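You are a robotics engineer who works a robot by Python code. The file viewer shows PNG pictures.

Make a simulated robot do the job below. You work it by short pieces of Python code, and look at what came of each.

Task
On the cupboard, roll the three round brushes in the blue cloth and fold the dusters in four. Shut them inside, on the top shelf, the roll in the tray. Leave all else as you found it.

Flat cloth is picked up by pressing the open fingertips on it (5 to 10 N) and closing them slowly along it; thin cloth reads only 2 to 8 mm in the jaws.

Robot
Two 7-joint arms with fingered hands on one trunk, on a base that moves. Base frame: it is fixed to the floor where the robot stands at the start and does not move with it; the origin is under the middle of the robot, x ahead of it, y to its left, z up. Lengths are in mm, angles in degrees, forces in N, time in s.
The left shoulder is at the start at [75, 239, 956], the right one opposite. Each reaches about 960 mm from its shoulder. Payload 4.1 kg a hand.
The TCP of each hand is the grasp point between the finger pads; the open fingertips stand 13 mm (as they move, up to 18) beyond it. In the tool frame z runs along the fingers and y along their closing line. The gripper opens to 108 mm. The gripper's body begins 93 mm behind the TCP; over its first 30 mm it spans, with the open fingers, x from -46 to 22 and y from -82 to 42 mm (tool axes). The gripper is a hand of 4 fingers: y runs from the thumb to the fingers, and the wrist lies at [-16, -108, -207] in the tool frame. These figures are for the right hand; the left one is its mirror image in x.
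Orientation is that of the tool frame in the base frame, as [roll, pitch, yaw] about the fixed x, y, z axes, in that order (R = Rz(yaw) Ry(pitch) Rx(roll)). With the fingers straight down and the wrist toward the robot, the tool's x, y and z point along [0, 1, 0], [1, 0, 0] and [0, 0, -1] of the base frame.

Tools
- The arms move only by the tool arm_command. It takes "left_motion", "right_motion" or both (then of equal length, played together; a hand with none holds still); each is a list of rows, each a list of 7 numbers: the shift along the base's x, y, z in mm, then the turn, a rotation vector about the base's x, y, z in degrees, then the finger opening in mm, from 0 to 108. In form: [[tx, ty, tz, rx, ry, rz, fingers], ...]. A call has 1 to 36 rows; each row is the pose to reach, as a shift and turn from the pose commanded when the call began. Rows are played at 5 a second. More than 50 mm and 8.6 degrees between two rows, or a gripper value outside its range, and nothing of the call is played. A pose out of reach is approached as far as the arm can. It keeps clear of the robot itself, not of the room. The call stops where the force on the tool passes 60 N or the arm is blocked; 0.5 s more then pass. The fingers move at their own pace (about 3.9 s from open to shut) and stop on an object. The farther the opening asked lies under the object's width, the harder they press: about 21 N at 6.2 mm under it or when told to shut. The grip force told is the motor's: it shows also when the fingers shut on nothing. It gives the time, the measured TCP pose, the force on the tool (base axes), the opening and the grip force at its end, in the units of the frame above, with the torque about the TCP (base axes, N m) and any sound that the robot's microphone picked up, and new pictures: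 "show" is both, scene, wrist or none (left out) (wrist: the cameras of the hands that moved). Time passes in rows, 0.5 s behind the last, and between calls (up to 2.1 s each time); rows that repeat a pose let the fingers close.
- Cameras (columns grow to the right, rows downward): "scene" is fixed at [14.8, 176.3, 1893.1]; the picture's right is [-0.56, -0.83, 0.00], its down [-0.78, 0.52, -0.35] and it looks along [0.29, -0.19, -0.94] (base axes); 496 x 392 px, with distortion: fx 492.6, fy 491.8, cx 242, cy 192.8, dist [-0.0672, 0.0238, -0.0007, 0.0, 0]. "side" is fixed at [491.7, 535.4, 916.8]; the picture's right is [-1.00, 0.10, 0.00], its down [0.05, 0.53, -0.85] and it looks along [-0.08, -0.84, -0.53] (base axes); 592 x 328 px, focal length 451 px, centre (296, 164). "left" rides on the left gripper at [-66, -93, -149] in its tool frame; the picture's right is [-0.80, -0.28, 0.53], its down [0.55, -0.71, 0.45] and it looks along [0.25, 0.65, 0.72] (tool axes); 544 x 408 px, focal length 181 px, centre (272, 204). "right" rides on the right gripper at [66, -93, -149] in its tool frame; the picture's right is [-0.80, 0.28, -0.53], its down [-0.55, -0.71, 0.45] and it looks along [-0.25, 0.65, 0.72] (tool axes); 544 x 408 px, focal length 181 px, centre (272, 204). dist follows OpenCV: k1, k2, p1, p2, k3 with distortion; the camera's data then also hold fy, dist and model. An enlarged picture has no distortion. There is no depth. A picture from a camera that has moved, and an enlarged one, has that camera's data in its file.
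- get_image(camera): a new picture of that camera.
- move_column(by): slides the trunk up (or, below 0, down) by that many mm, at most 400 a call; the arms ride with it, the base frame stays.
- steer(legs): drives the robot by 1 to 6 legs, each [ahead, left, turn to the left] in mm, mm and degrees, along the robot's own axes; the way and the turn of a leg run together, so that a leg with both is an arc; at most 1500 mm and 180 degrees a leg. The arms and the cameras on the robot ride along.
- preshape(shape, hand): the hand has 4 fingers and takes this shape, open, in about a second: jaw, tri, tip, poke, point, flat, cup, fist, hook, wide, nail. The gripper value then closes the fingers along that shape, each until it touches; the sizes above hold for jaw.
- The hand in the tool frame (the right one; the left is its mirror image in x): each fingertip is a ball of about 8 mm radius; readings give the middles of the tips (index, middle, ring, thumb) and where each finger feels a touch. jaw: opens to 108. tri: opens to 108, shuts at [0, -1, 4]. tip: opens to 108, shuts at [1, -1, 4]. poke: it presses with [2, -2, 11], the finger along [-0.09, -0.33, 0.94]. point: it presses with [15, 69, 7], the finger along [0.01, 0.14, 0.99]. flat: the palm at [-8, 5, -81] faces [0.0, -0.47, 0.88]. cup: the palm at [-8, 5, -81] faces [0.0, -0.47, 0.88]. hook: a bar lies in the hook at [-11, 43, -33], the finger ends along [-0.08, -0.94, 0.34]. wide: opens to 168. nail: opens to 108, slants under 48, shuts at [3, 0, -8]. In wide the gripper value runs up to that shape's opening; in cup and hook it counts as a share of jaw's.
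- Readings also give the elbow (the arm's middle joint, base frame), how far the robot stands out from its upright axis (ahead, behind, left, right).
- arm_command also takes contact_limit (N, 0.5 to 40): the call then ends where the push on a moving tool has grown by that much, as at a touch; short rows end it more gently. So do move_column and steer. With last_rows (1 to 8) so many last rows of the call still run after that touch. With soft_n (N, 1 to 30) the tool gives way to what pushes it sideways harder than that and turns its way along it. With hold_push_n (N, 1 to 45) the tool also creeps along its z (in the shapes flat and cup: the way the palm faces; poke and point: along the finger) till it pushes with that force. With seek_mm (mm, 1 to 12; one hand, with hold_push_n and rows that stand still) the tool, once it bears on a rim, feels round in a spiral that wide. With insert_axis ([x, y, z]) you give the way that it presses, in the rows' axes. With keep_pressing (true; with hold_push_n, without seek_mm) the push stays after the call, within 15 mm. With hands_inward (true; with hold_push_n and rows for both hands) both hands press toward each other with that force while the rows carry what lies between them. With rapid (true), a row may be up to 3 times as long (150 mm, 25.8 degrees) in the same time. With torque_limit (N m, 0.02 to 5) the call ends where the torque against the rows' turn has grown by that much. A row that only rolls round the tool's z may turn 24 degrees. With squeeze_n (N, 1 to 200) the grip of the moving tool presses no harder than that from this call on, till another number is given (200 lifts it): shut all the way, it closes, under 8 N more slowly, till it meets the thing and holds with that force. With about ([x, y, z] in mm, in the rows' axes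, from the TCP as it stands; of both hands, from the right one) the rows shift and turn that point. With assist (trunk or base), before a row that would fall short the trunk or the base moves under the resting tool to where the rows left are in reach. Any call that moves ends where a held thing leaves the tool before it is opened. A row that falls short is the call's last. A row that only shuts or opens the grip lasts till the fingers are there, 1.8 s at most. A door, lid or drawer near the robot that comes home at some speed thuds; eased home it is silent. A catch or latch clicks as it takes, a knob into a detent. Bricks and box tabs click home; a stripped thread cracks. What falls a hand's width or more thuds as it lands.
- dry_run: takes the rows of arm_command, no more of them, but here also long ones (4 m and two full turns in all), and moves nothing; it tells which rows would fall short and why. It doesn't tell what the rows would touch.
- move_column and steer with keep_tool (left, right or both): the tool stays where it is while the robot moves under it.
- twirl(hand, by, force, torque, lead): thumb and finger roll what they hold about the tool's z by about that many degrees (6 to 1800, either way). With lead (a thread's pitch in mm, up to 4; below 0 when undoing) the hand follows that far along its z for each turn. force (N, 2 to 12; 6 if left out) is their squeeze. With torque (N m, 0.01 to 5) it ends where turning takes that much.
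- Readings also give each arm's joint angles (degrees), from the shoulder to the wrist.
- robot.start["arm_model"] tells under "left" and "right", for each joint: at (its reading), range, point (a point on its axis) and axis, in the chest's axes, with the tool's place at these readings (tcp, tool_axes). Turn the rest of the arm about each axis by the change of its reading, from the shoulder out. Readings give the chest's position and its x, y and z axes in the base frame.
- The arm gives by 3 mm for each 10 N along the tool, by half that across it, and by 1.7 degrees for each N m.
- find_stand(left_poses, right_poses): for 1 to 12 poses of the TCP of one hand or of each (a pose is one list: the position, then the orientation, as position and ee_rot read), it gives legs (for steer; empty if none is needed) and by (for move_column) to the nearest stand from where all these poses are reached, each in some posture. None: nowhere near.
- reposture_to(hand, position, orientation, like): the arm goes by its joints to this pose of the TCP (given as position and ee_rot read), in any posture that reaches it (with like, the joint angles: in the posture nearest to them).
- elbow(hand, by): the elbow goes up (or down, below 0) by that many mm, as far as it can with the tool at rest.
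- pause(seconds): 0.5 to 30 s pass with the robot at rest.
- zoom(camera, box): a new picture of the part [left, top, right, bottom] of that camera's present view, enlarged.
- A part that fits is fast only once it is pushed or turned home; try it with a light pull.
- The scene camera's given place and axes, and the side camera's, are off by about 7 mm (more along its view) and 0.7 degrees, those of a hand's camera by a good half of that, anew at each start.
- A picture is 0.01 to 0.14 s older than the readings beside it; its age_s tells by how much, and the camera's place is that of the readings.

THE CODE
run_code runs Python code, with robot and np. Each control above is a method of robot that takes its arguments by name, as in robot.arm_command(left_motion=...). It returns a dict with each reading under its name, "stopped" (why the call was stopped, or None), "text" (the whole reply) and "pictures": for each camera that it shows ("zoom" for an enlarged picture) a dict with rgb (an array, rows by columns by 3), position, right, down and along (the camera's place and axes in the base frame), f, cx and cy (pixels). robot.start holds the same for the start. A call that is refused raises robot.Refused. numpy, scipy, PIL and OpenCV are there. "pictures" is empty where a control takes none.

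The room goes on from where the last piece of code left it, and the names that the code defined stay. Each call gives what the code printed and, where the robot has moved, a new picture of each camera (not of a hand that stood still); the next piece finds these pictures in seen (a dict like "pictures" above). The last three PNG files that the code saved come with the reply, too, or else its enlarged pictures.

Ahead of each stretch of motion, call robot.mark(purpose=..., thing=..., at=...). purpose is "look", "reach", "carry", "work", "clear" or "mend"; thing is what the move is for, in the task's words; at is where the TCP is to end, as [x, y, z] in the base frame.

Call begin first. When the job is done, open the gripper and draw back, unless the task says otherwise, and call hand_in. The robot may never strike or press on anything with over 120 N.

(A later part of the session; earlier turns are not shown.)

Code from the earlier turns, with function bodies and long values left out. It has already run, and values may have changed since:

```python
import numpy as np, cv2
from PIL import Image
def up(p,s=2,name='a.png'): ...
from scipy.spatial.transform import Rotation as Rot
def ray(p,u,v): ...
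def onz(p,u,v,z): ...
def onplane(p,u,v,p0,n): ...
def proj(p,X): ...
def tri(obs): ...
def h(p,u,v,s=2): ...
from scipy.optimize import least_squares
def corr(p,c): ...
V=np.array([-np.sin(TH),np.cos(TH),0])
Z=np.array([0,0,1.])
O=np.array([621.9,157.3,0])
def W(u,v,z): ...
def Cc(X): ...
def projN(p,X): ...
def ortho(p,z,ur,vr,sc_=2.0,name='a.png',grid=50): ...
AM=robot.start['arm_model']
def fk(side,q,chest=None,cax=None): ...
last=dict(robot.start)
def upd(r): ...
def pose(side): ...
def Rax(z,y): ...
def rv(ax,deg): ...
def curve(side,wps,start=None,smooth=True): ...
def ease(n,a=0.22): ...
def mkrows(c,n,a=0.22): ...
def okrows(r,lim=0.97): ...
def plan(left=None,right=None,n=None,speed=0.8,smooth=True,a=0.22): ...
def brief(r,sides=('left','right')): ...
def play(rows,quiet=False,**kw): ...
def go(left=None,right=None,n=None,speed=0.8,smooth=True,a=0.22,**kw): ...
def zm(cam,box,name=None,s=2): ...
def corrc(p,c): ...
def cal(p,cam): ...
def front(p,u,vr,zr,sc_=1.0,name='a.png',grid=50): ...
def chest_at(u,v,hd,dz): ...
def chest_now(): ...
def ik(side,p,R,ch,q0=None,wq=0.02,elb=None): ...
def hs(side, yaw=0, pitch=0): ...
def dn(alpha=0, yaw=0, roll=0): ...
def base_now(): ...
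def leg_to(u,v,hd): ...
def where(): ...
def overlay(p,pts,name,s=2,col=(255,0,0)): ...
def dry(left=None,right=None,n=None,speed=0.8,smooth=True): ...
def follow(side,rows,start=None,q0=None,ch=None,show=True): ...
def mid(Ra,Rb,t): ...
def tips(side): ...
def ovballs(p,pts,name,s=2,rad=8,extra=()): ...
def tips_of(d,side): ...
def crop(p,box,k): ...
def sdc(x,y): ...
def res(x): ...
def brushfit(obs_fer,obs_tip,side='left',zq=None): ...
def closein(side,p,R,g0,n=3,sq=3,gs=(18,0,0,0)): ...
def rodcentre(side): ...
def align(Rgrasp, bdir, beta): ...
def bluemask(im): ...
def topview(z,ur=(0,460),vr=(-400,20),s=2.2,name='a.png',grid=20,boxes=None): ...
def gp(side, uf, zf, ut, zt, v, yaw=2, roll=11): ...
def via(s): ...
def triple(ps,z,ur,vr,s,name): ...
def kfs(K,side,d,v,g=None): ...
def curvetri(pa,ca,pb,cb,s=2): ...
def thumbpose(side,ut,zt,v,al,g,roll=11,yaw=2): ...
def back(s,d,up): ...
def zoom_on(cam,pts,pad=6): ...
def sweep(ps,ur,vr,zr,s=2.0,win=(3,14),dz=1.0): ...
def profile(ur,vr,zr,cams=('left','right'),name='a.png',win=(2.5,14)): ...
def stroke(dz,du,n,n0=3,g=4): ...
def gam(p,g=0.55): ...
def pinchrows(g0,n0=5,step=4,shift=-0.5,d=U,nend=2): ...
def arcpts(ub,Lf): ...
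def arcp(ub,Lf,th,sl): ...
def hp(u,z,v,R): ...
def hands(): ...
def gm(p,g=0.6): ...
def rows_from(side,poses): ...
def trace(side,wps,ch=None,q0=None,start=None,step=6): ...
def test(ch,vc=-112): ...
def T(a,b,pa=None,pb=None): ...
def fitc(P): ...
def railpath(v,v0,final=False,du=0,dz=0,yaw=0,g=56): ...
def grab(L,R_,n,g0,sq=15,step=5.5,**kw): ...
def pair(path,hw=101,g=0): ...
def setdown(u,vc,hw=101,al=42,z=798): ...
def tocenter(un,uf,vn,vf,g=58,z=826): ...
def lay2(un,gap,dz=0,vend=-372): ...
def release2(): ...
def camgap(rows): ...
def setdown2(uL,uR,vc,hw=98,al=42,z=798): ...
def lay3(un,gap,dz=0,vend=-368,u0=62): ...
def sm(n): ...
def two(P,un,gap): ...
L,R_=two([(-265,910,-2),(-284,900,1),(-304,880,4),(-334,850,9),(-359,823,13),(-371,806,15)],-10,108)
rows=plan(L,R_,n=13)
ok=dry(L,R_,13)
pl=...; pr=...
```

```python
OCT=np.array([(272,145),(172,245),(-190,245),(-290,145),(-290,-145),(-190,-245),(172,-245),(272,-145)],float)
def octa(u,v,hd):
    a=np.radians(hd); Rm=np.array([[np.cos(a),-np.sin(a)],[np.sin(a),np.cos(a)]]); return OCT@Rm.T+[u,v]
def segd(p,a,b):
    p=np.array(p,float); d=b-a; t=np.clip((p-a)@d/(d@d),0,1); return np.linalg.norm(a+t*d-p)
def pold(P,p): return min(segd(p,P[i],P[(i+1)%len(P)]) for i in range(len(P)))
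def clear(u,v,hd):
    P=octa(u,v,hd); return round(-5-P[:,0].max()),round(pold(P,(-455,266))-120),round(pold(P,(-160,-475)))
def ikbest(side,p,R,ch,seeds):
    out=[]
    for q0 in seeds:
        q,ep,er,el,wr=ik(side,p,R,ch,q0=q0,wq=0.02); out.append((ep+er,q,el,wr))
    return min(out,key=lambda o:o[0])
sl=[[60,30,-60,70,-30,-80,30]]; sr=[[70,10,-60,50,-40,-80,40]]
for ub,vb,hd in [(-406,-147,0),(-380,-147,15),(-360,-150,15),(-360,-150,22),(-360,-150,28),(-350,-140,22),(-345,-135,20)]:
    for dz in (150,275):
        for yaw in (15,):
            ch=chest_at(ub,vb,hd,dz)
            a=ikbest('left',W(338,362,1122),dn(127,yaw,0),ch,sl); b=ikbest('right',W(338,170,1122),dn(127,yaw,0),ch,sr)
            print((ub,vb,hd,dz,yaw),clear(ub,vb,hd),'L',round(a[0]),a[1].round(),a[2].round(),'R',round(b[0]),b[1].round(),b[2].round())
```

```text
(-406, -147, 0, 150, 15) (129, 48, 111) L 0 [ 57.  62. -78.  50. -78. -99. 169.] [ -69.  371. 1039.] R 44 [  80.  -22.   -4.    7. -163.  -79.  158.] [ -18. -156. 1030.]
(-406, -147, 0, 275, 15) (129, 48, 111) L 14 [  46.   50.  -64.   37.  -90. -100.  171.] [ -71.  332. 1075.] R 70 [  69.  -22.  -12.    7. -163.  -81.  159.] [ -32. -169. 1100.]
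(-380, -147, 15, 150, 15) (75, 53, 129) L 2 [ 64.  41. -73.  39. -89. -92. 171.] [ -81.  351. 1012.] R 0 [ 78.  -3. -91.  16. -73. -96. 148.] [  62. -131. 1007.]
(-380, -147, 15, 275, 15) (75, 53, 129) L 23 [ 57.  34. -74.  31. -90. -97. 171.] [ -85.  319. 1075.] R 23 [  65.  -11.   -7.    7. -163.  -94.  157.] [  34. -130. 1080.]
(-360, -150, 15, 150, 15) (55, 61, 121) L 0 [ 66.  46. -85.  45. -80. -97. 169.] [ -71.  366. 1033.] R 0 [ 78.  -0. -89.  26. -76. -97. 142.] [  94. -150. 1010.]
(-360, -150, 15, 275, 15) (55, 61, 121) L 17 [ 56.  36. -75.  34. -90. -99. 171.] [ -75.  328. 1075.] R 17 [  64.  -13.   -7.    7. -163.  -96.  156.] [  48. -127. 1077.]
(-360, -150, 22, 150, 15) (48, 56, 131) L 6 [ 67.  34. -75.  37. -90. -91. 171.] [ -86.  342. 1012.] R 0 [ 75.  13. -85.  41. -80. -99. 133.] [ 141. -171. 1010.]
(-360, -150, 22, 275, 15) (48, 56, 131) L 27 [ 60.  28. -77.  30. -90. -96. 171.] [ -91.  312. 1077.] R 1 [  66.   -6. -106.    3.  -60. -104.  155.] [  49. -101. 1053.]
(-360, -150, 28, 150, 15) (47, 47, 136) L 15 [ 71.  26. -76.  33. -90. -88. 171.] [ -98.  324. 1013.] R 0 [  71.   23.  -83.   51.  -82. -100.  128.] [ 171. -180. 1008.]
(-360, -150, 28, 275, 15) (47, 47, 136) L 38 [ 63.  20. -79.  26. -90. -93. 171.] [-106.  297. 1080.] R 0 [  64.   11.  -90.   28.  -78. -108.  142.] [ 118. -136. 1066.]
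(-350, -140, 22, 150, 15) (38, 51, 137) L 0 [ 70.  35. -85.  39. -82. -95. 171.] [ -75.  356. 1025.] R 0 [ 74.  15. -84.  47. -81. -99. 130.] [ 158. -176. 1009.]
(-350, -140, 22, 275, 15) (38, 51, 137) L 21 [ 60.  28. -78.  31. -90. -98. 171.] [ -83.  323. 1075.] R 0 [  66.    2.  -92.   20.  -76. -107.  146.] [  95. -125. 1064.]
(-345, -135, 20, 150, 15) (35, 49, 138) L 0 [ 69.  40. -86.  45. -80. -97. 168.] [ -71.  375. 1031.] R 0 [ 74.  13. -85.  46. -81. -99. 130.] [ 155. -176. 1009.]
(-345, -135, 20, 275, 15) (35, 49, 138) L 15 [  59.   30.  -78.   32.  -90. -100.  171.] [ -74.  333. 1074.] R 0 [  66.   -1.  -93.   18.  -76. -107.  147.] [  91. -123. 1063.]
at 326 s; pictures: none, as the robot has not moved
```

```python
rg=np.array(AM['left']['range'])
def ikm(side,p,R,ch,q0,zmin=900):
    def f(q):
        t,Rt,pts,_=fk(side,q,*ch)
        m=np.minimum(q-rg[:,0],rg[:,1]-q)
        return np.r_[(t-p),np.degrees(Rot.from_matrix(Rt@R.as_matrix().T).as_rotvec())*4,np.maximum(0,20-m)*0.05,max(0,zmin-pts[3][2])*0.05,(q-q0)*0.002]
    s=least_squares(f,np.clip(q0,rg[:,0]+2,rg[:,1]-2),bounds=(rg[:,0]+1,rg[:,1]-1),max_nfev=80); q=s.x; e=f(q); t,Rt,pts,_=fk(side,q,*ch)
    return round(float(np.linalg.norm(e[:6])),1),round(float(np.minimum(q-rg[:,0],rg[:,1]-q).min())),q.round(),Cc(pts[3]).round()
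for ub,vb,hd in [(-360,-148,15),(-360,-148,20)]:
    for dz in (40,100,160):
        ch=chest_at(ub,vb,hd,dz)
        for yaw in (0,10,20):
            a=ikm('left',W(338,362,1122),dn(126,yaw,0),ch,np.array(sl[0],float)); b=ikm('right',W(338,170,1122),dn(126,yaw,0),ch,np.array(sr[0],float))
            print((ub,vb,hd,dz,yaw),'L',*a,'R',*b)
```

```text
(-360, -148, 15, 40, 0) L 27.0 1 [ 66.  55. -66.  61. -90. -78. 171.] [-107.  407.  957.] R 0.0 23 [ 85.   3. -79.  35. -77. -92. 119.] [ 111. -152.  953.]
(-360, -148, 15, 40, 10) L 0.0 3 [ 68.  53. -69.  55. -89. -82. 169.] [-93. 397. 960.] R 0.0 27 [ 83.   7. -75.  40. -82. -88. 127.] [ 122. -173.  948.]
(-360, -148, 15, 40, 20) L 0.0 15 [ 65.  50. -61.  57. -92. -80. 157.] [-92. 392. 941.] R 0.0 31 [ 81.   9. -72.  43. -87. -84. 136.] [ 130. -190.  943.]
(-360, -148, 15, 100, 0) L 31.7 1 [ 63.  52. -69.  59. -90. -84. 171.] [-105.  401.  993.] R 0.0 20 [ 80.  -1. -80.  29. -79. -95. 123.] [  95. -140.  979.]
(-360, -148, 15, 100, 10) L 1.2 1 [ 65.  49. -71.  52. -90. -87. 171.] [-89. 387. 992.] R 0.0 23 [ 79.   3. -78.  34. -83. -92. 131.] [ 109. -163.  977.]
(-360, -148, 15, 100, 20) L 0.0 13 [ 61.  47. -61.  53. -95. -84. 159.] [-90. 381. 968.] R 0.0 26 [ 78.   6. -75.  38. -88. -89. 140.] [ 118. -181.  974.]
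(-360, -148, 15, 160, 0) L 38.4 1 [ 60.  50. -72.  56. -90. -88. 171.] [-103.  392. 1028.] R 0.0 13 [ 76.  -7. -79.  15. -82. -98. 131.] [  63. -115. 1006.]
(-360, -148, 15, 160, 10) L 8.6 1 [ 61.  46. -73.  48. -90. -91. 171.] [ -87.  375. 1022.] R 0.0 20 [ 75.  -2. -77.  24. -87. -95. 137.] [  84. -143. 1003.]
(-360, -148, 15, 160, 20) L 0.0 9 [ 61.  44. -72.  47. -89. -93. 163.] [ -80.  366. 1016.] R 0.0 22 [ 74.   1. -78.  29. -89. -93. 145.] [  97. -163. 1004.]
(-360, -148, 20, 40, 0) L 0.0 16 [ 76.  -7.  77.  46. -72.  75.  43.] [ 11. 133. 900.] R 0.0 22 [ 82.  12. -78.  45. -77. -93. 113.] [ 142. -163.  953.]
(-360, -148, 20, 40, 10) L 2.9 1 [ 72.  45. -71.  50. -90. -81. 171.] [-97. 382. 959.] R 0.0 26 [ 80.  15. -75.  49. -82. -89. 122.] [ 150. -182.  945.]
(-360, -148, 20, 40, 20) L 0.0 12 [ 70.  43. -67.  51. -90. -81. 160.] [-93. 376. 949.] R 0.0 30 [ 78.  17. -71.  51. -87. -85. 132.] [ 155. -199.  938.]
(-360, -148, 20, 100, 0) L 37.9 1 [ 67.  45. -71.  55. -90. -82. 171.] [-113.  390.  992.] R 0.0 20 [ 77.   9. -76.  40. -83. -95. 117.] [ 128. -155.  972.]
(-360, -148, 20, 100, 10) L 8.2 1 [ 68.  42. -73.  47. -90. -86. 171.] [-96. 374. 990.] R 0.0 22 [ 77.  12. -78.  44. -83. -93. 125.] [ 139. -174.  976.]
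(-360, -148, 20, 100, 20) L 0.0 10 [ 68.  40. -72.  46. -89. -87. 162.] [-88. 365. 985.] R 0.0 24 [ 76.  15. -77.  47. -85. -91. 135.] [ 147. -191.  976.]
(-360, -148, 20, 160, 0) L 44.9 1 [ 64.  43. -74.  52. -90. -87. 171.] [-112.  381. 1026.] R 0.0 20 [ 70.   3. -67.  31. -96. -95. 123.] [ 102. -141.  988.]
(-360, -148, 20, 160, 10) L 16.0 1 [ 65.  39. -75.  44. -90. -90. 171.] [ -94.  363. 1021.] R 0.0 20 [ 71.   7. -74.  36. -90. -95. 130.] [ 118. -162.  996.]
(-360, -148, 20, 160, 20) L 0.0 6 [ 65.  36. -74.  39. -89. -92. 166.] [ -81.  345. 1015.] R 0.0 22 [ 71.  10. -74.  39. -92. -93. 139.] [ 127. -179.  996.]
at 326 s; pictures: none, as the robot has not moved
```

```python
def tw(R,d): return R*Rot.from_rotvec([0,0,np.radians(d)])
for ub,vb,hd in [(-350,-140,15),(-350,-140,19),(-345,-132,17)]:
    for dz in (200,240,280):
        ch=chest_at(ub,vb,hd,dz)
        for yaw,t in ((5,20),(10,20)):
            a=ikm('left',W(338,362,1122),tw(dn(126,yaw,0),t),ch,np.array(sl[0],float)); b=ikm('right',W(338,170,1122),dn(126,yaw,0),ch,np.array(sr[0],float))
            print((ub,vb,hd,dz,yaw,t),clear(ub,vb,hd),'L',*a,'R',*b)
```

```text
(-350, -140, 15, 200, 5, 20) (45, 54, 128) L 0.0 5 [ 63.  47. -83.  41. -96. -96. 167.] [ -75.  384. 1068.] R 0.0 17 [  69.   -6.  -62.   19. -104.  -96.  135.] [  73. -126. 1014.]
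(-350, -140, 15, 200, 10, 20) (45, 54, 128) L 0.0 12 [ 62.  47. -82.  44. -96. -95. 160.] [ -79.  387. 1067.] R 0.0 19 [  69.   -4.  -67.   23. -100.  -96.  138.] [  82. -139. 1014.]
(-350, -140, 15, 240, 5, 20) (45, 54, 128) L 0.0 1 [  59.   42.  -77.   33. -101.  -98.  171.] [ -69.  364. 1074.] R 2.5 1 [  67.  -14.   -3.    7. -163.  -97.  145.] [  55. -106. 1053.]
(-350, -140, 15, 240, 10, 20) (45, 54, 128) L 0.0 9 [  59.   43.  -77.   37. -100.  -97.  163.] [ -74.  369. 1075.] R 0.3 6 [  66.  -13.  -19.    8. -149.  -97.  149.] [  56. -110. 1050.]
(-350, -140, 15, 280, 5, 20) (45, 54, 128) L 7.1 1 [  60.   38.  -90.   28.  -90. -103.  171.] [ -60.  347. 1102.] R 14.7 1 [  64.  -14.   -5.    7. -163.  -98.  145.] [  50. -112. 1076.]
(-350, -140, 15, 280, 10, 20) (45, 54, 128) L 0.0 4 [  56.   37.  -70.   27. -107.  -98.  168.] [ -66.  341. 1083.] R 11.7 1 [  63.  -14.   -6.    7. -163.  -98.  151.] [  52. -115. 1076.]
(-350, -140, 19, 200, 5, 20) (41, 53, 134) L 0.0 2 [ 66.  39. -85.  34. -95. -96. 170.] [ -75.  366. 1064.] R 0.0 20 [  66.    2.  -63.   31. -103.  -95.  129.] [ 101. -145. 1001.]
(-350, -140, 19, 200, 10, 20) (41, 53, 134) L 0.0 9 [ 65.  40. -82.  38. -97. -94. 163.] [ -81.  371. 1061.] R 0.0 20 [  66.    4.  -67.   33. -100.  -95.  133.] [ 109. -155. 1004.]
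(-350, -140, 19, 240, 5, 20) (41, 53, 134) L 5.7 1 [  65.   36.  -91.   29.  -90. -100.  171.] [ -69.  351. 1084.] R 0.0 18 [  62.   -5.  -45.   21. -123.  -96.  136.] [  73. -124. 1022.]
(-350, -140, 19, 240, 10, 20) (41, 53, 134) L 0.0 5 [ 62.  35. -80.  29. -99. -97. 167.] [ -73.  349. 1072.] R 0.0 19 [  62.   -2.  -53.   24. -115.  -96.  139.] [  83. -137. 1022.]
(-350, -140, 19, 280, 5, 20) (41, 53, 134) L 14.5 1 [  62.   33.  -91.   25.  -90. -101.  171.] [ -70.  338. 1101.] R 3.9 1 [  63.  -11.   -3.    7. -163. -100.  145.] [  61. -102. 1072.]
(-350, -140, 19, 280, 10, 20) (41, 53, 134) L 3.0 1 [  62.   30.  -89.   19.  -90. -102.  171.] [ -61.  320. 1090.] R 1.0 1 [  62.  -10.   -5.    8. -163. -100.  150.] [  63. -106. 1069.]
(-345, -132, 17, 200, 5, 20) (37, 48, 137) L 0.0 6 [ 65.  44. -84.  41. -96. -96. 166.] [ -75.  389. 1068.] R 0.0 20 [  66.    0.  -64.   31. -103.  -95.  129.] [ 100. -145. 1001.]
(-345, -132, 17, 200, 10, 20) (37, 48, 137) L 0.0 12 [ 62.  45. -78.  44. -99. -93. 160.] [ -83.  393. 1059.] R 0.0 20 [  67.    2.  -68.   33. -100.  -95.  133.] [ 108. -155. 1004.]
(-345, -132, 17, 240, 5, 20) (37, 48, 137) L 0.0 2 [  61.   40.  -79.   34. -101.  -98.  170.] [ -70.  370. 1075.] R 0.0 17 [  63.   -6.  -49.   21. -120.  -96.  136.] [  74. -124. 1023.]
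(-345, -132, 17, 240, 10, 20) (37, 48, 137) L 0.0 9 [  60.   40.  -79.   37. -100.  -97.  163.] [ -75.  374. 1075.] R 0.0 19 [  62.   -3.  -55.   24. -115.  -96.  139.] [  82. -136. 1022.]
(-345, -132, 17, 280, 5, 20) (37, 48, 137) L 5.4 1 [  61.   36.  -91.   27.  -90. -103.  171.] [ -59.  349. 1100.] R 3.5 1 [  63.  -13.   -4.    7. -163. -101.  146.] [  60. -101. 1072.]
(-345, -132, 17, 280, 10, 20) (37, 48, 137) L 0.0 5 [  57.   35.  -71.   27. -107.  -98.  167.] [ -67.  347. 1083.] R 0.8 5 [  62.  -12.   -9.    7. -159. -100.  150.] [  62. -104. 1070.]
at 326 s; pictures: none, as the robot has not moved
```

```python
def release3():
    seq=((0,0,6),(-3,1,12),(-8,2,18),(-16,4,24),(-24,6,30),(-31,13,34),(-33,32,38),(-29,54,40))
    rows=np.array([np.r_[V*dv+Z*dz,0,0,0,g] for dv,dz,g in seq])
    return play({'left':rows,'right':rows})
robot.mark(purpose='clear',thing='pink duster',at=W(-10,-400,860).tolist())
r=release3()
pl,pr=hands()
triple([pl,pr],795,(-100,220),(-480,-160),2.5,'a.png')
c=zm('side',[100,0,300,110],'c.png',2)
a=zm('left',[170,130,470,408]); b=zm('right',[60,130,360,400])
Image.fromarray(np.hstack([a['rgb'],b['rgb']])).resize((1632,612),Image.BICUBIC).save('b.png')
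```

```text
t 328.2 stopped None
left C [ -10.3 -400.6  860.5] rot [-165.4, -0.2, -20.0] F [1.3, -1.7, -0.2] w 38.9 gf 0.2 q [101.8, 1.1, -109.4, 99.4, 70.6, -31.5, 40.9] elb [  36.   -63.9 1284. ]
right C [  98.3 -399.8  860.3] rot [165.1, 0.1, 160.3] F [-1.0, -1.1, -1.6] w 37.3 gf 0.1 q [34.6, 70.1, -49.0, 110.1, 118.7, -50.7, -67.3] elb [-168.3 -721.7 1143. ]
  | left joints allow a turn about the tool's z of: [10.0, -60.0]
  | right joints allow a turn about the tool's z of: [30.0, -140.0]
  | stops so far: 2
at 328 s; pictures: scene, right, left, side, a.png, c.png, b.png
```

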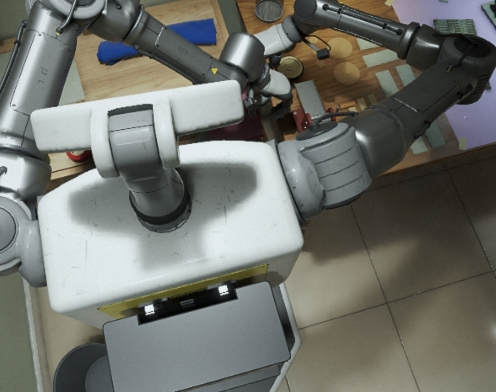

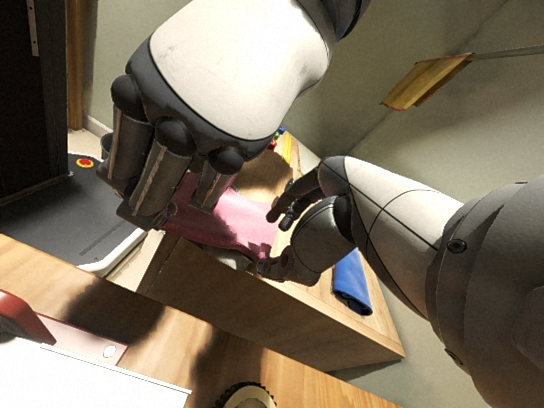

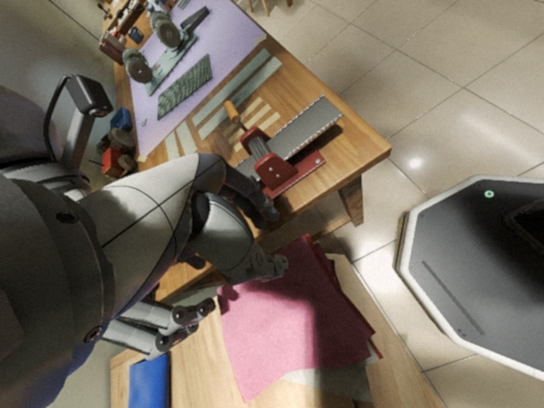

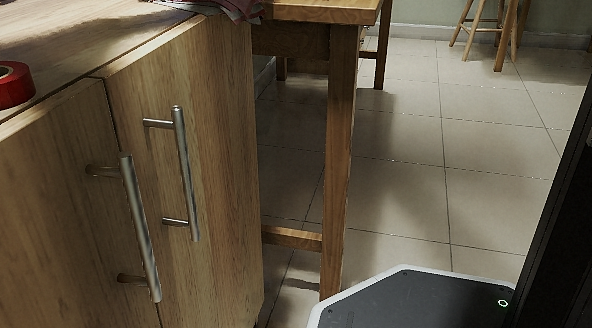

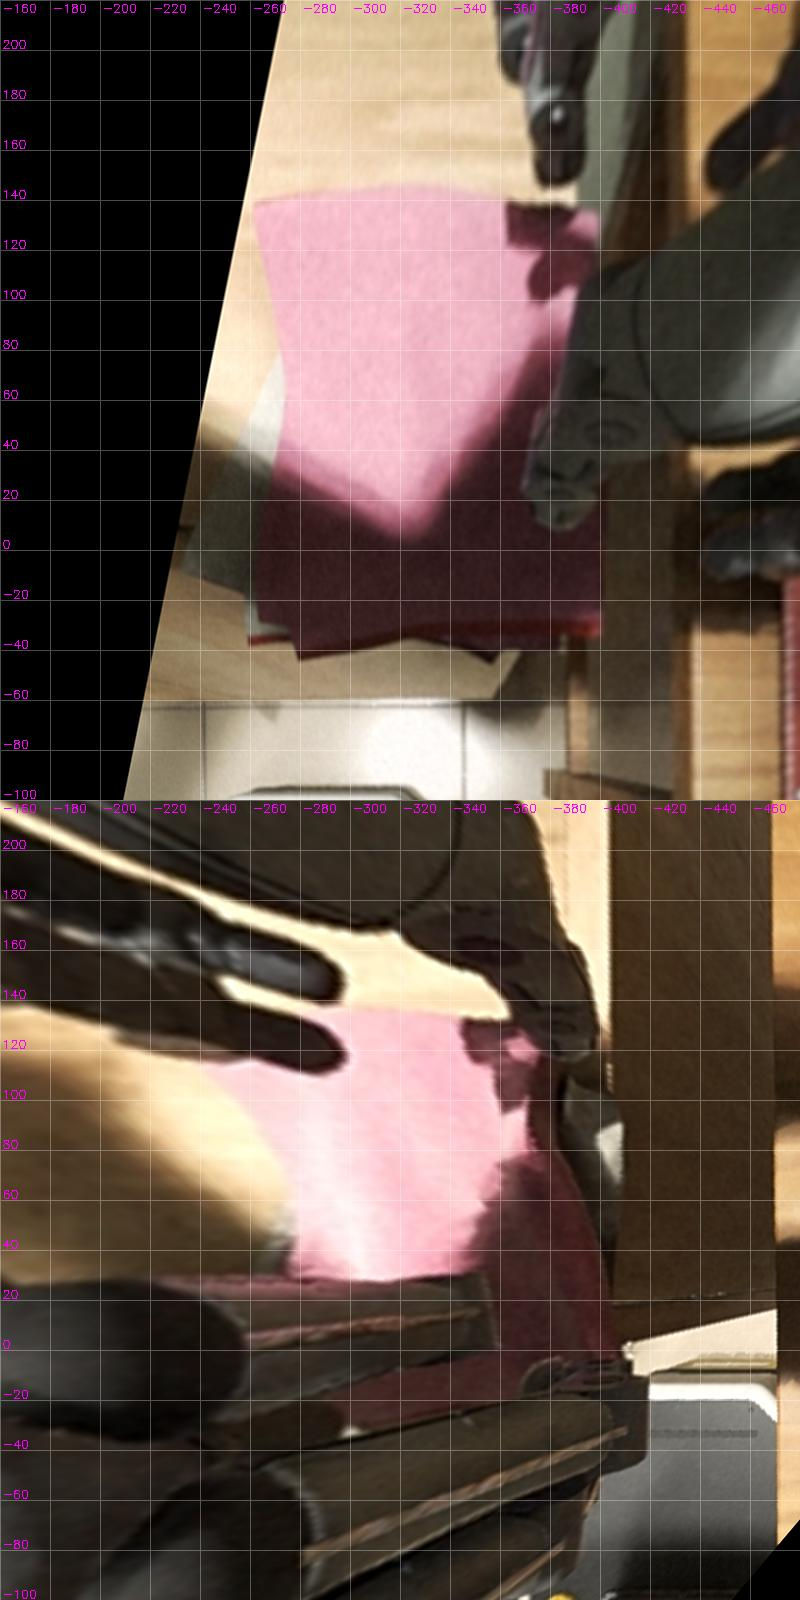

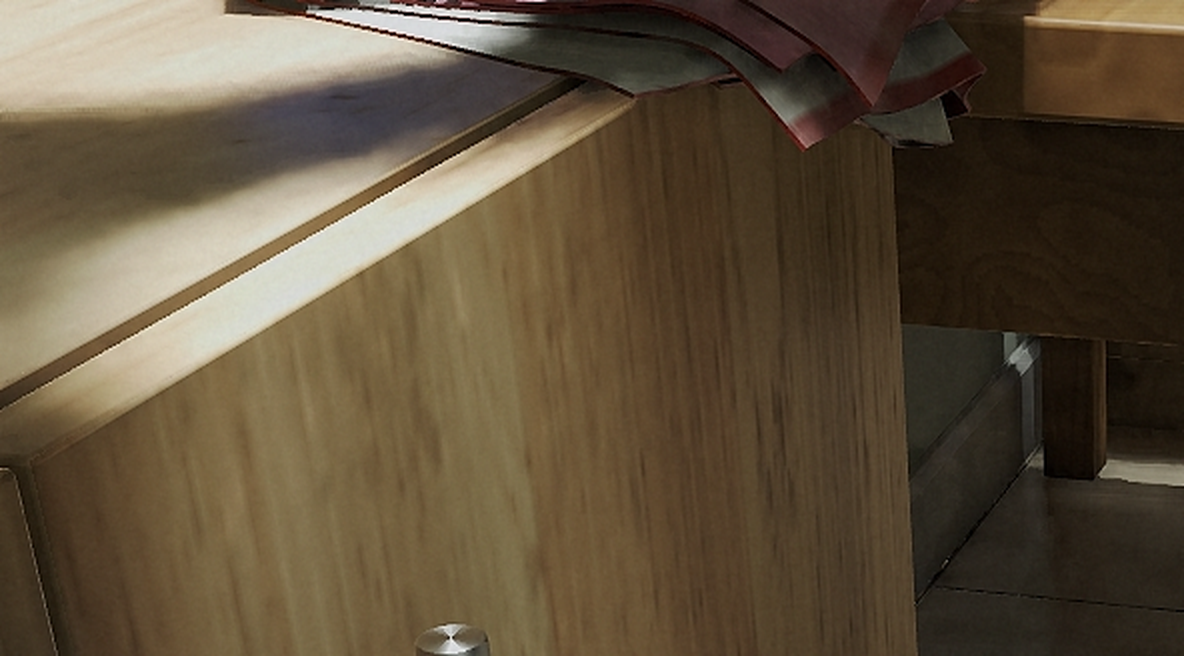

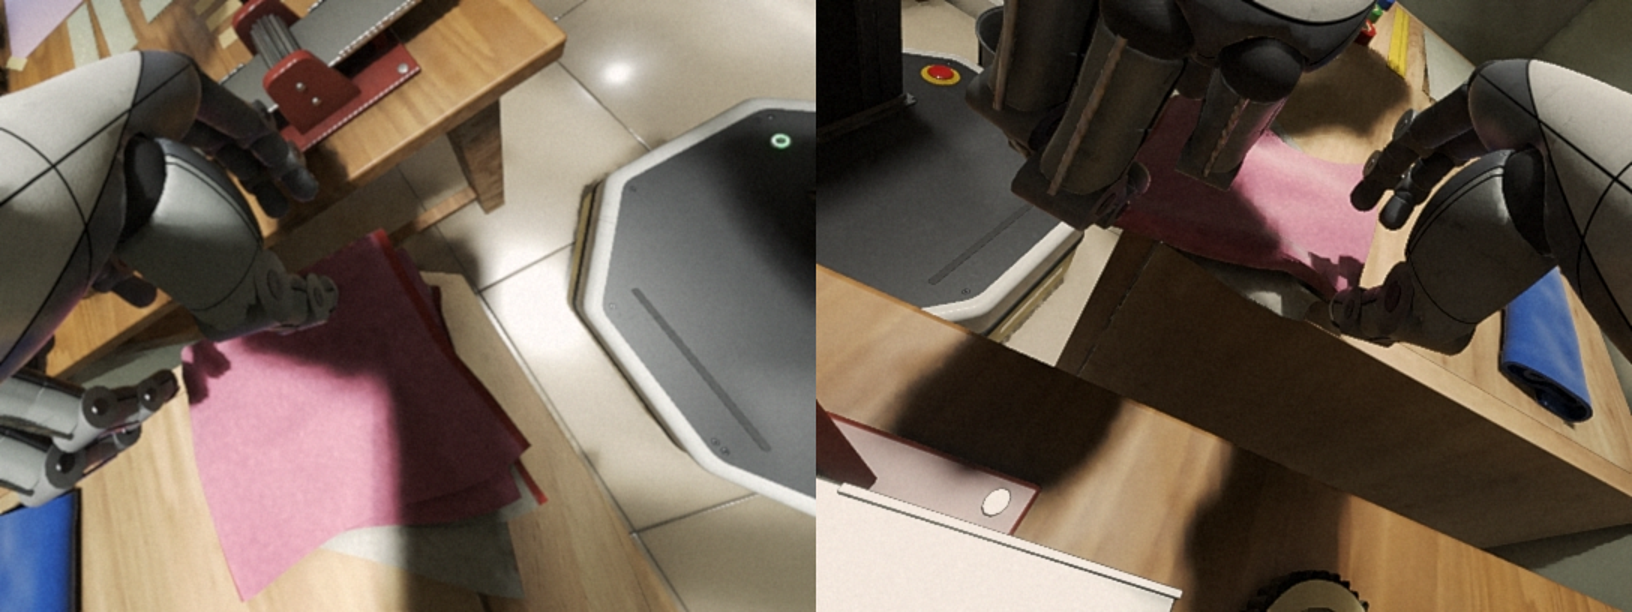

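```python
L=[(W(30,-320,905),dn(0,-60,0),44),(W(120,-225,925),dn(8,-22,0),48),(W(185,-80,965),dn(40,-3,0),52),(W(215,30,1020),dn(72,2,0),56),(W(235,95,1065),tw(dn(97,0,0),10),56)]
R_=[(W(155,-405,905),dn(3,58,0),44),(W(215,-405,925),dn(6,18,0),48),(W(232,-300,965),dn(38,0,0),52),(W(230,-190,1020),dn(72,-2,0),56),(W(225,-115,1065),dn(97,-5,0),56)]
rows=plan(L,R_,n=30); print(camgap(rows)); ok=dry(L,R_,30)
o=follow('right',rows['right']); print(); o=follow('left',rows['left'])
```

```text
[ 25.  24.  24.  26.  31.  39.  50.  61.  66.  75.  88. 104. 109. 120.
 126. 115. 101.  86.  75.  70.  65.  59.  52.  48.  48.  48.  48.  48.
  48.  48.]
30 rows: every row is in reach
   [ 35.  71. -50. 111. 117. -49. -64.] 0.0 0.0 [-166. -725. 1145.] [ 114. -556. 1038.]
   [ 38.  74. -53. 116. 105. -41. -43.] 0.0 0.0 [-164. -730. 1168.] [ 108. -545. 1068.]
   [ 40.  73. -55. 121.  76. -41.  -5.] 0.0 0.0 [-157. -727. 1169.] [ 106. -515. 1106.]
   [ 34.  69. -49. 122.  53. -47.  25.] 0.0 0.0 [-162. -719. 1132.] [  98. -497. 1113.]
   [ 32.  61. -46. 121.  35. -60.  47.] 0.0 0.0 [-150. -696. 1089.] [  97. -462. 1119.]
   [ 25.  49. -44. 123.   3. -64.  60.] 0.0 0.0 [-162. -649. 1010.] [  53. -401. 1093.]
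   [ 23.  33. -48. 118. -30. -68.  69.] 0.0 0.0 [-164. -567.  942.] [  16. -309. 1056.]
   [ 23.  25. -53. 108. -60. -64.  83.] 0.0 0.0 [-159. -519.  920.] [  -2. -239. 1009.]
   [ 29.  19. -58.  94. -84. -69.  99.] 0.0 0.0 [-127. -473.  923.] [   5. -171.  964.]
   [ 34.  15. -61.  84. -96. -76. 107.] 0.0 0.0 [ -98. -436.  935.] [  24. -127.  939.]
   [ 36.  13. -62.  80. -99. -78. 108.] 0.0 0.0 [ -89. -423.  940.] [  32. -114.  932.]

   [ 101.    3. -109.  101.   67.  -32.   45.] 0.0 0.0 [  44.  -55. 1280.] [   4. -339. 1091.]
   [  94.   12. -106.  110.   49.  -41.   62.] 0.0 0.0 [  64.   13. 1254.] [  -2. -287. 1104.]
   [  84.   22. -102.  119.   30.  -53.   79.] 0.0 0.0 [  67.  100. 1212.] [ -10. -217. 1112.]
   [ 79.  27. -99. 123.  23. -66.  92.] 0.0 0.0 [  60.  140. 1193.] [ -10. -184. 1114.]
   [ 76.  31. -98. 124.  19. -78. 103.] 0.0 0.0 [  52.  172. 1181.] [  -1. -157. 1114.]
   [  71.   38. -102.  126.   -3.  -87.  110.] 0.0 0.0 [  29.  227. 1162.] [ -21.  -98. 1084.]
   [  66.   45. -106.  124.  -23.  -95.  117.] 0.0 0.0 [   3.  274. 1151.] [ -31.  -43. 1047.]
   [  64.   51. -110.  118.  -44. -100.  124.] 0.0 0.0 [ -21.  311. 1155.] [ -27.   14. 1003.]
   [  64.   55. -113.  108.  -59. -104.  130.] 0.0 0.0 [ -34.  332. 1167.] [  1.  72. 963.]
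   [  65.   57. -115.   99.  -68. -106.  134.] 0.0 0.0 [ -38.  340. 1178.] [ 32. 117. 942.]
   [  65.   57. -115.   96.  -71. -107.  135.] 0.0 0.0 [ -38.  341. 1180.] [ 42. 130. 937.]
at 328 s; pictures: scene, side
```

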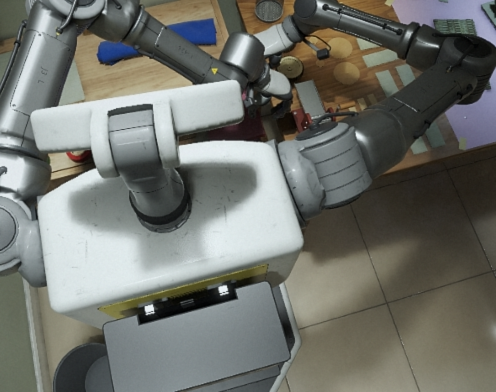

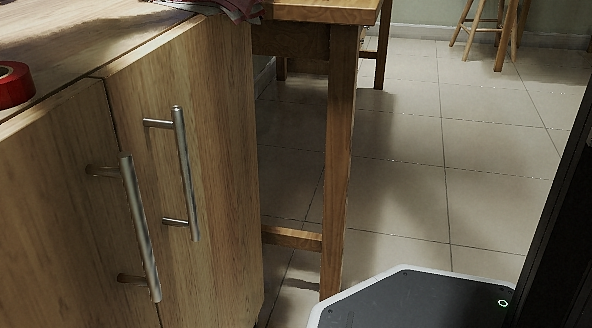

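```python
L=[(W(30,-320,905),dn(0,-60,0),44),(W(120,-225,930),dn(8,-22,0),48),(W(188,-80,980),dn(40,-3,0),52),(W(218,30,1040),dn(72,2,0),56),(W(240,100,1082),tw(dn(99,0,0),10),56)]
R_=[(W(155,-405,905),dn(3,58,0),44),(W(215,-405,930),dn(6,18,0),48),(W(235,-300,980),dn(38,0,0),52),(W(235,-190,1040),dn(72,-2,0),56),(W(222,-110,1082),dn(99,-5,0),56)]
rows=plan(L,R_,n=30); ok=dry(L,R_,30)
if ok:
    robot.mark(purpose='reach',thing='yellow duster on the rail',at=W(300,362,1108).tolist())
    r=play(rows)
    where(); print(leg_to(-360,-146,13),clear(-360,-146,13))
    topview(795,(-80,380),(-440,40),2.0,'a.png');
```

```text
30 rows: every row is in reach
t 335.3 stopped None
left C [ 239.4  100.4 1081.2] rot [81.2, -9.9, 71.8] F [-4.5, 0.3, -0.4] w 55.1 gf 0.1 q [59.3, 59.8, -103.7, 96.4, -76.4, -100.3, 132.2] elb [ -63.8  361.6 1164. ]
right C [ 222.6 -109.7 1081.4] rot [80.9, 0.2, 65.4] F [3.9, 2.5, -1.3] w 54.5 gf 0.1 q [38.3, 14.0, -63.4, 81.4, -98.5, -79.9, 107.4] elb [ -79.1 -424.6  951. ]
  | left joints allow a turn about the tool's z of: [250.0, -70.0]
  | right joints allow a turn about the tool's z of: [70.0, -250.0]
  | stops so far: 2
base C [-404.5 -146.2 1237.8] hd -0.1 [188.8, 159.9, -20.1]
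[44.3, -4.8, 13.07] (57, 58, 121)
at 335 s; pictures: scene, right, left, side, a.png
```

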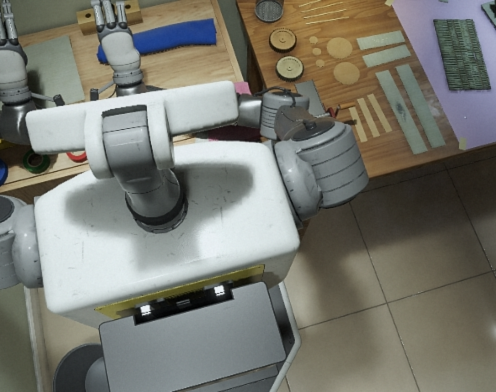

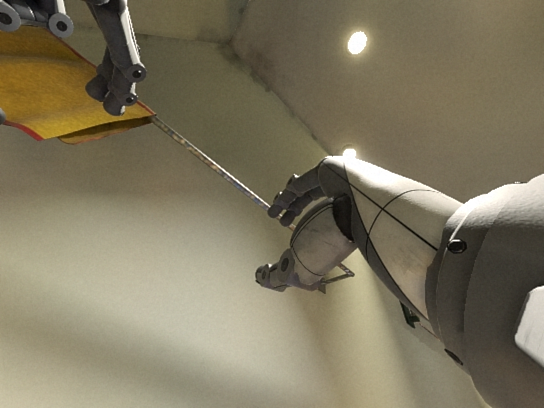

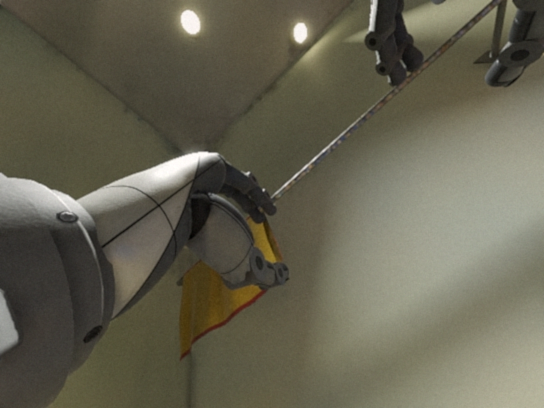

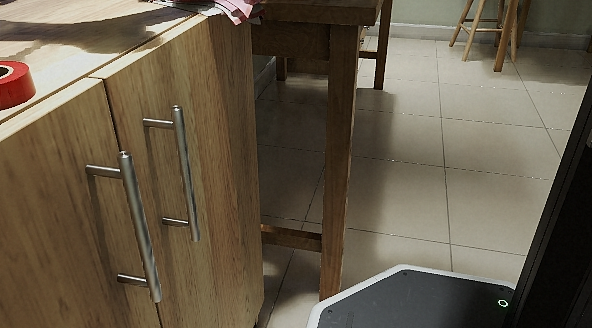

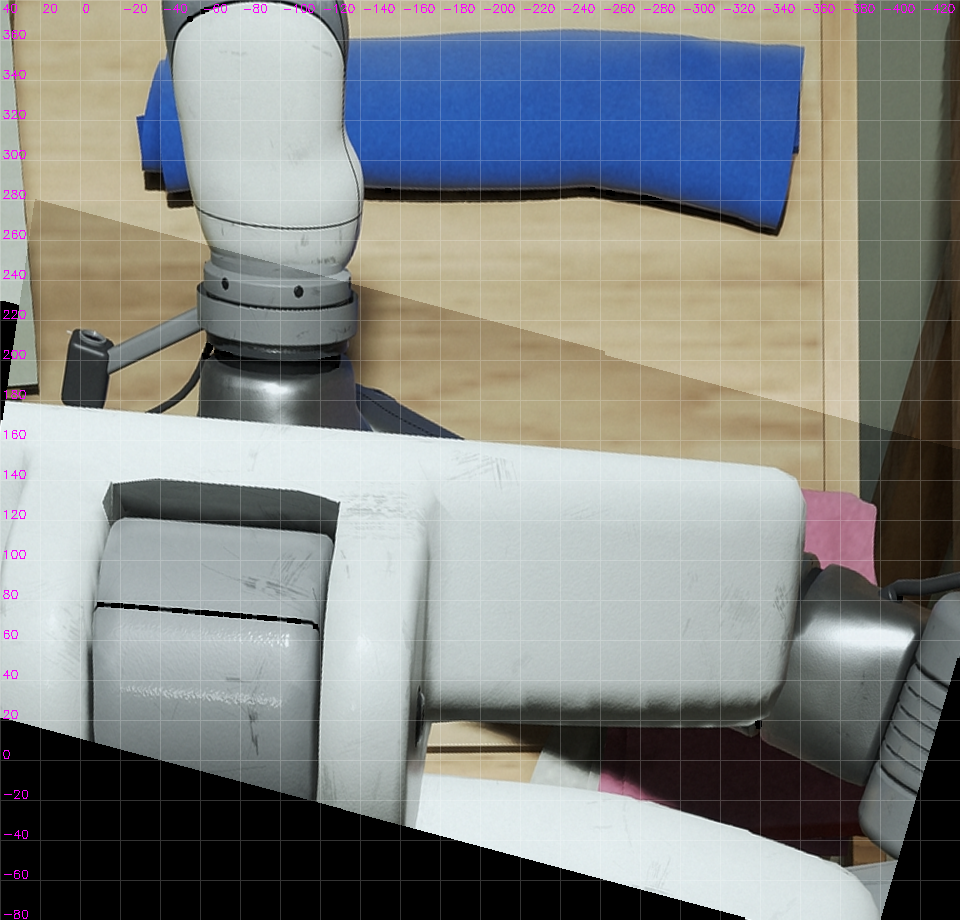

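```python
r=upd(robot.steer(legs=[leg_to(-360,-146,13)])); brief(r); where()
pl,pr=hands()
a=zm('left',[120,140,380,400]); b=zm('right',[0,20,300,245])
Image.fromarray(np.hstack([a['rgb'],b['rgb']])).resize((1632,612),Image.BICUBIC).save('b.png')
ch=chest_now()
for u,al in ((285,118),(300,124)):
    print(u,ikm('left',W(u,362,1105),tw(dn(al,8,0),20),ch,np.array(last['left_joint angles'])),ikm('right',W(u,170,1105),dn(al,8,0),ch,np.array(last['right_joint angles'])))
```

```text
t 337.9 stopped stopped in leg 1: the robot was blocked (left forearm on something outside, left, 1.14 m up); the commanded pose is now the measured one
left C [ 220.8  211.4 1081.6] rot [81.2, -9.9, 82.2] F [-3.4, -0.5, 0.0] w 55.1 gf 0.1 q [59.3, 59.6, -103.6, 96.4, -76.3, -100.2, 132.0] elb [-124.3  414.1 1164. ]
right C [ 240.7    4.8 1082.1] rot [80.9, 0.2, 75.7] F [2.7, 3.1, -1.3] w 54.5 gf 0.1 q [38.3, 13.9, -63.4, 81.4, -98.5, -79.9, 107.2] elb [   1.5 -359.3  951. ]
  | the left forearm leant on something, up to 29 N
  | stops so far: 3
  | stopped in leg 1: the robot was blocked (left forearm on something outside, left, 1.14 m up); the commanded pose is now the measured one
base C [-368.7 -145.5 1237.8] hd 10.3 [220.1, 139.0, -9.5]
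285 (0.0, 12, array([ 50.,  55., -79.,  53., -98., -96., 160.]), array([-130.,  405., 1114.])) (1.7, 1, array([  69.,  -20., -146.,    7.,  -18., -103.,  146.]), array([ -12., -121., 1056.]))
300 (0.0, 7, array([  48.,   47.,  -68.,   40., -107.,  -98.,  165.]), array([-106.,  372., 1082.])) (21.5, 1, array([  69.,  -18., -146.,    6.,  -21., -103.,  148.]), array([  -3., -129., 1055.]))
at 338 s; pictures: scene, right, left, side, b.png
```

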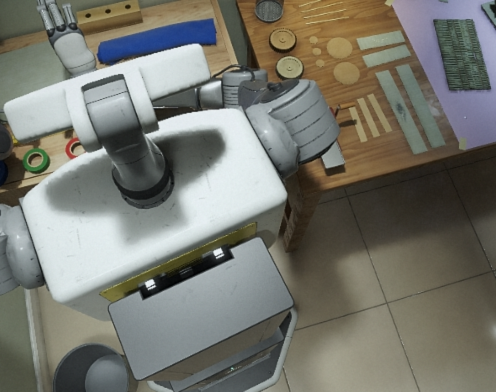

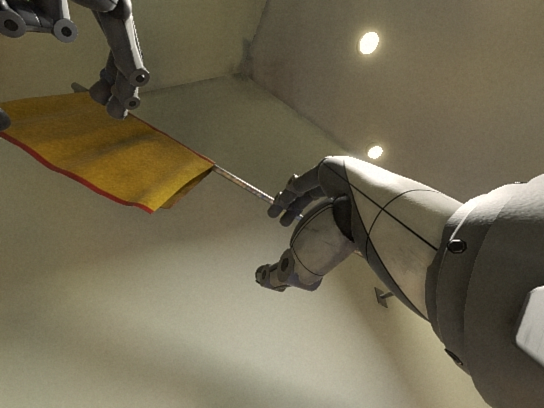

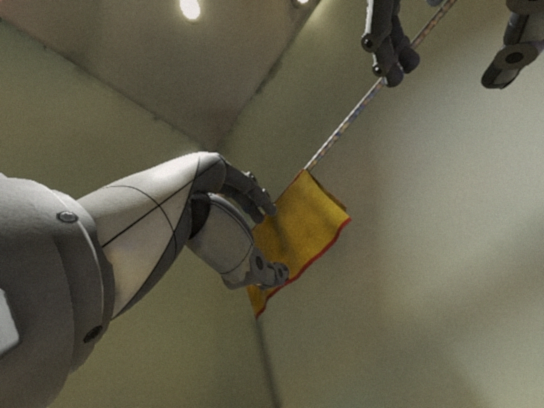

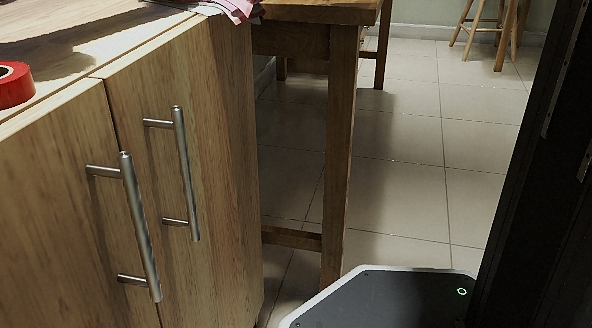

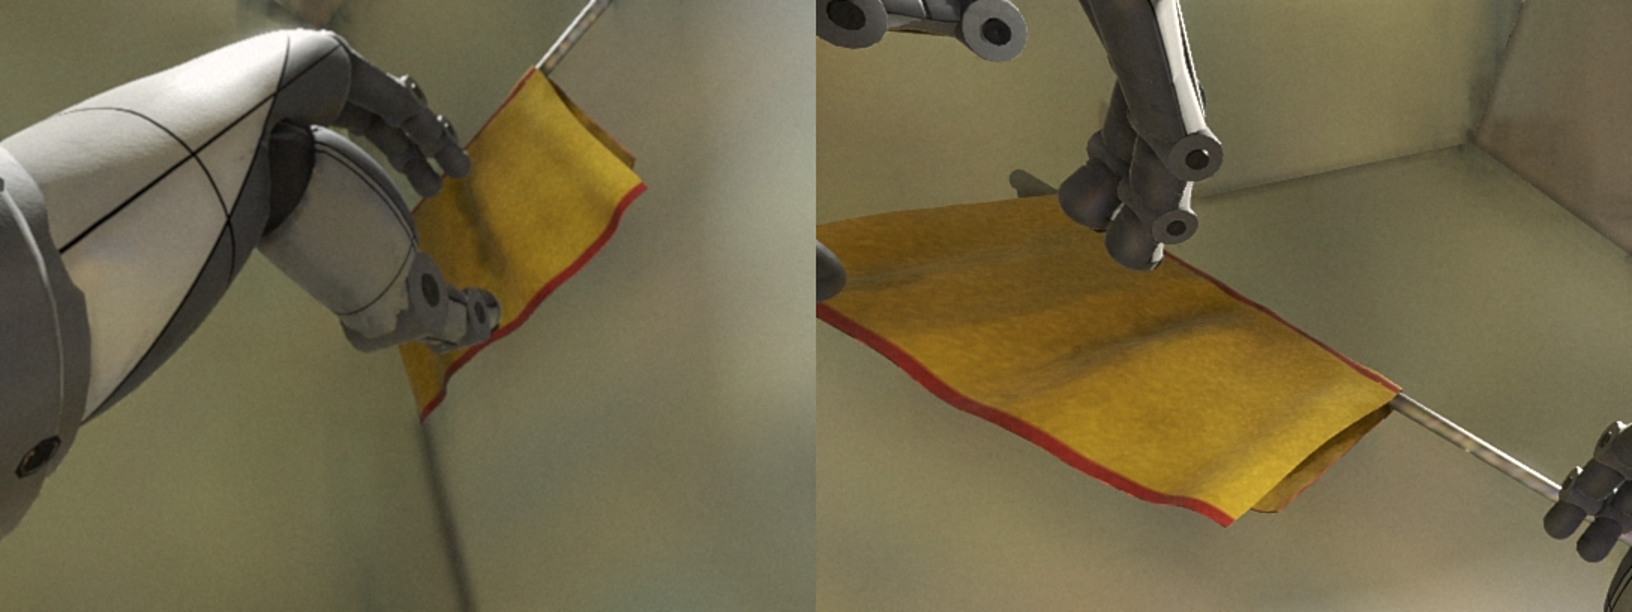

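```python
print(last['stands out'])
def ikm(side,p,R,ch,q0,zmin=900,vmax=375,mg=15):
    q0=np.array(q0,float)
    def f(q):
        t,Rt,pts,_=fk(side,q,*ch)
        m=np.minimum(q-rg[:,0],rg[:,1]-q); el=Cc(pts[3])
        return np.r_[(t-p),np.degrees(Rot.from_matrix(Rt@R.as_matrix().T).as_rotvec())*4,np.maximum(0,mg-m)*0.05,max(0,zmin-pts[3][2])*0.05,max(0,(pts[3]-O)@V-vmax)*0.03,(q-q0)*0.002]
    s=least_squares(f,np.clip(q0,rg[:,0]+2,rg[:,1]-2),bounds=(rg[:,0]+1,rg[:,1]-1),max_nfev=80); q=s.x; e=f(q); t,Rt,pts,_=fk(side,q,*ch)
    return round(float(np.linalg.norm(e[:6])),1),round(float(np.minimum(q-rg[:,0],rg[:,1]-q).min())),q.round(),Cc(pts[3]).round()
for ub,vb,hd in [(-369,-145.5,10.3),(-358,-145,16),(-355,-145,20)]:
    for dz in (120,170,220):
        ch=chest_at(ub,vb,hd,dz)
        a=ikm('left',W(338,362,1122),tw(dn(125,12,0),22),ch,sl[0]); b=ikm('right',W(338,170,1122),dn(125,10,0),ch,sr[0])
        print((ub,vb,hd,dz),clear(ub,vb,hd),'L',*a,'R',*b)
pl,pr=hands()
f1=front(pl,338,(100,440),(1060,1300),3,'a.png',20); f2=front(pr,338,(100,440),(1060,1300),3,'b.png',20)
```

```text
[670.0, 290.0, 590.0, 350.0]
(-369, -145.5, 10.3, 120) (70, 55, 117) L 0.0 7 [  44.   47.  -20.   59. -141.  -63.  165.] [-120.  383.  920.] R 0.0 15 [ 82.  -8. -87.  17. -74. -93. 142.] [  55. -132.  993.]
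(-369, -145.5, 10.3, 170) (70, 55, 117) L 0.0 10 [  45.   47.  -30.   53. -134.  -72.  162.] [-117.  381.  972.] R 3.3 1 [  74.  -17.   -2.    7. -163.  -89.  150.] [  37. -120. 1025.]
(-369, -145.5, 10.3, 220) (70, 55, 117) L 0.0 13 [  53.   50.  -64.   43. -108.  -89.  159.] [ -92.  379. 1056.] R 15.4 1 [  70.  -17.   -4.    7. -163.  -91.  151.] [  32. -126. 1052.]
(-358, -145, 16, 120) (52, 57, 127) L 0.0 8 [  50.   43.  -28.   55. -138.  -65.  164.] [-120.  382.  933.] R 0.0 21 [ 77.   5. -79.  37. -82. -94. 129.] [ 116. -166.  987.]
(-358, -145, 16, 170) (52, 57, 127) L 0.0 10 [  52.   43.  -43.   48. -128.  -76.  162.] [-113.  380.  990.] R 0.0 19 [ 73.   1. -79.  29. -85. -96. 134.] [  97. -151. 1008.]
(-358, -145, 16, 220) (52, 57, 127) L 0.0 12 [  59.   43.  -72.   39. -104.  -91.  160.] [ -89.  370. 1062.] R 0.0 13 [  68.   -7.  -55.   15. -111.  -95.  143.] [  61. -124. 1028.]
(-355, -145, 20, 120) (45, 55, 132) L 0.0 9 [  57.   40.  -41.   49. -130.  -70.  163.] [-118.  382.  957.] R 0.0 20 [ 75.  12. -79.  46. -82. -95. 125.] [ 143. -176.  985.]
(-355, -145, 20, 170) (45, 55, 132) L 0.0 12 [  64.   41.  -70.   42. -107.  -85.  160.] [-101.  377. 1033.] R 0.0 19 [ 71.   8. -76.  39. -88. -96. 129.] [ 125. -165. 1002.]
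(-355, -145, 20, 220) (45, 55, 132) L 0.0 9 [  63.   36.  -74.   33. -105.  -91.  163.] [ -88.  354. 1060.] R 0.0 16 [ 68.   3. -76.  29. -90. -99. 135.] [ 102. -147. 1027.]
at 338 s; pictures: a.png, b.png
```

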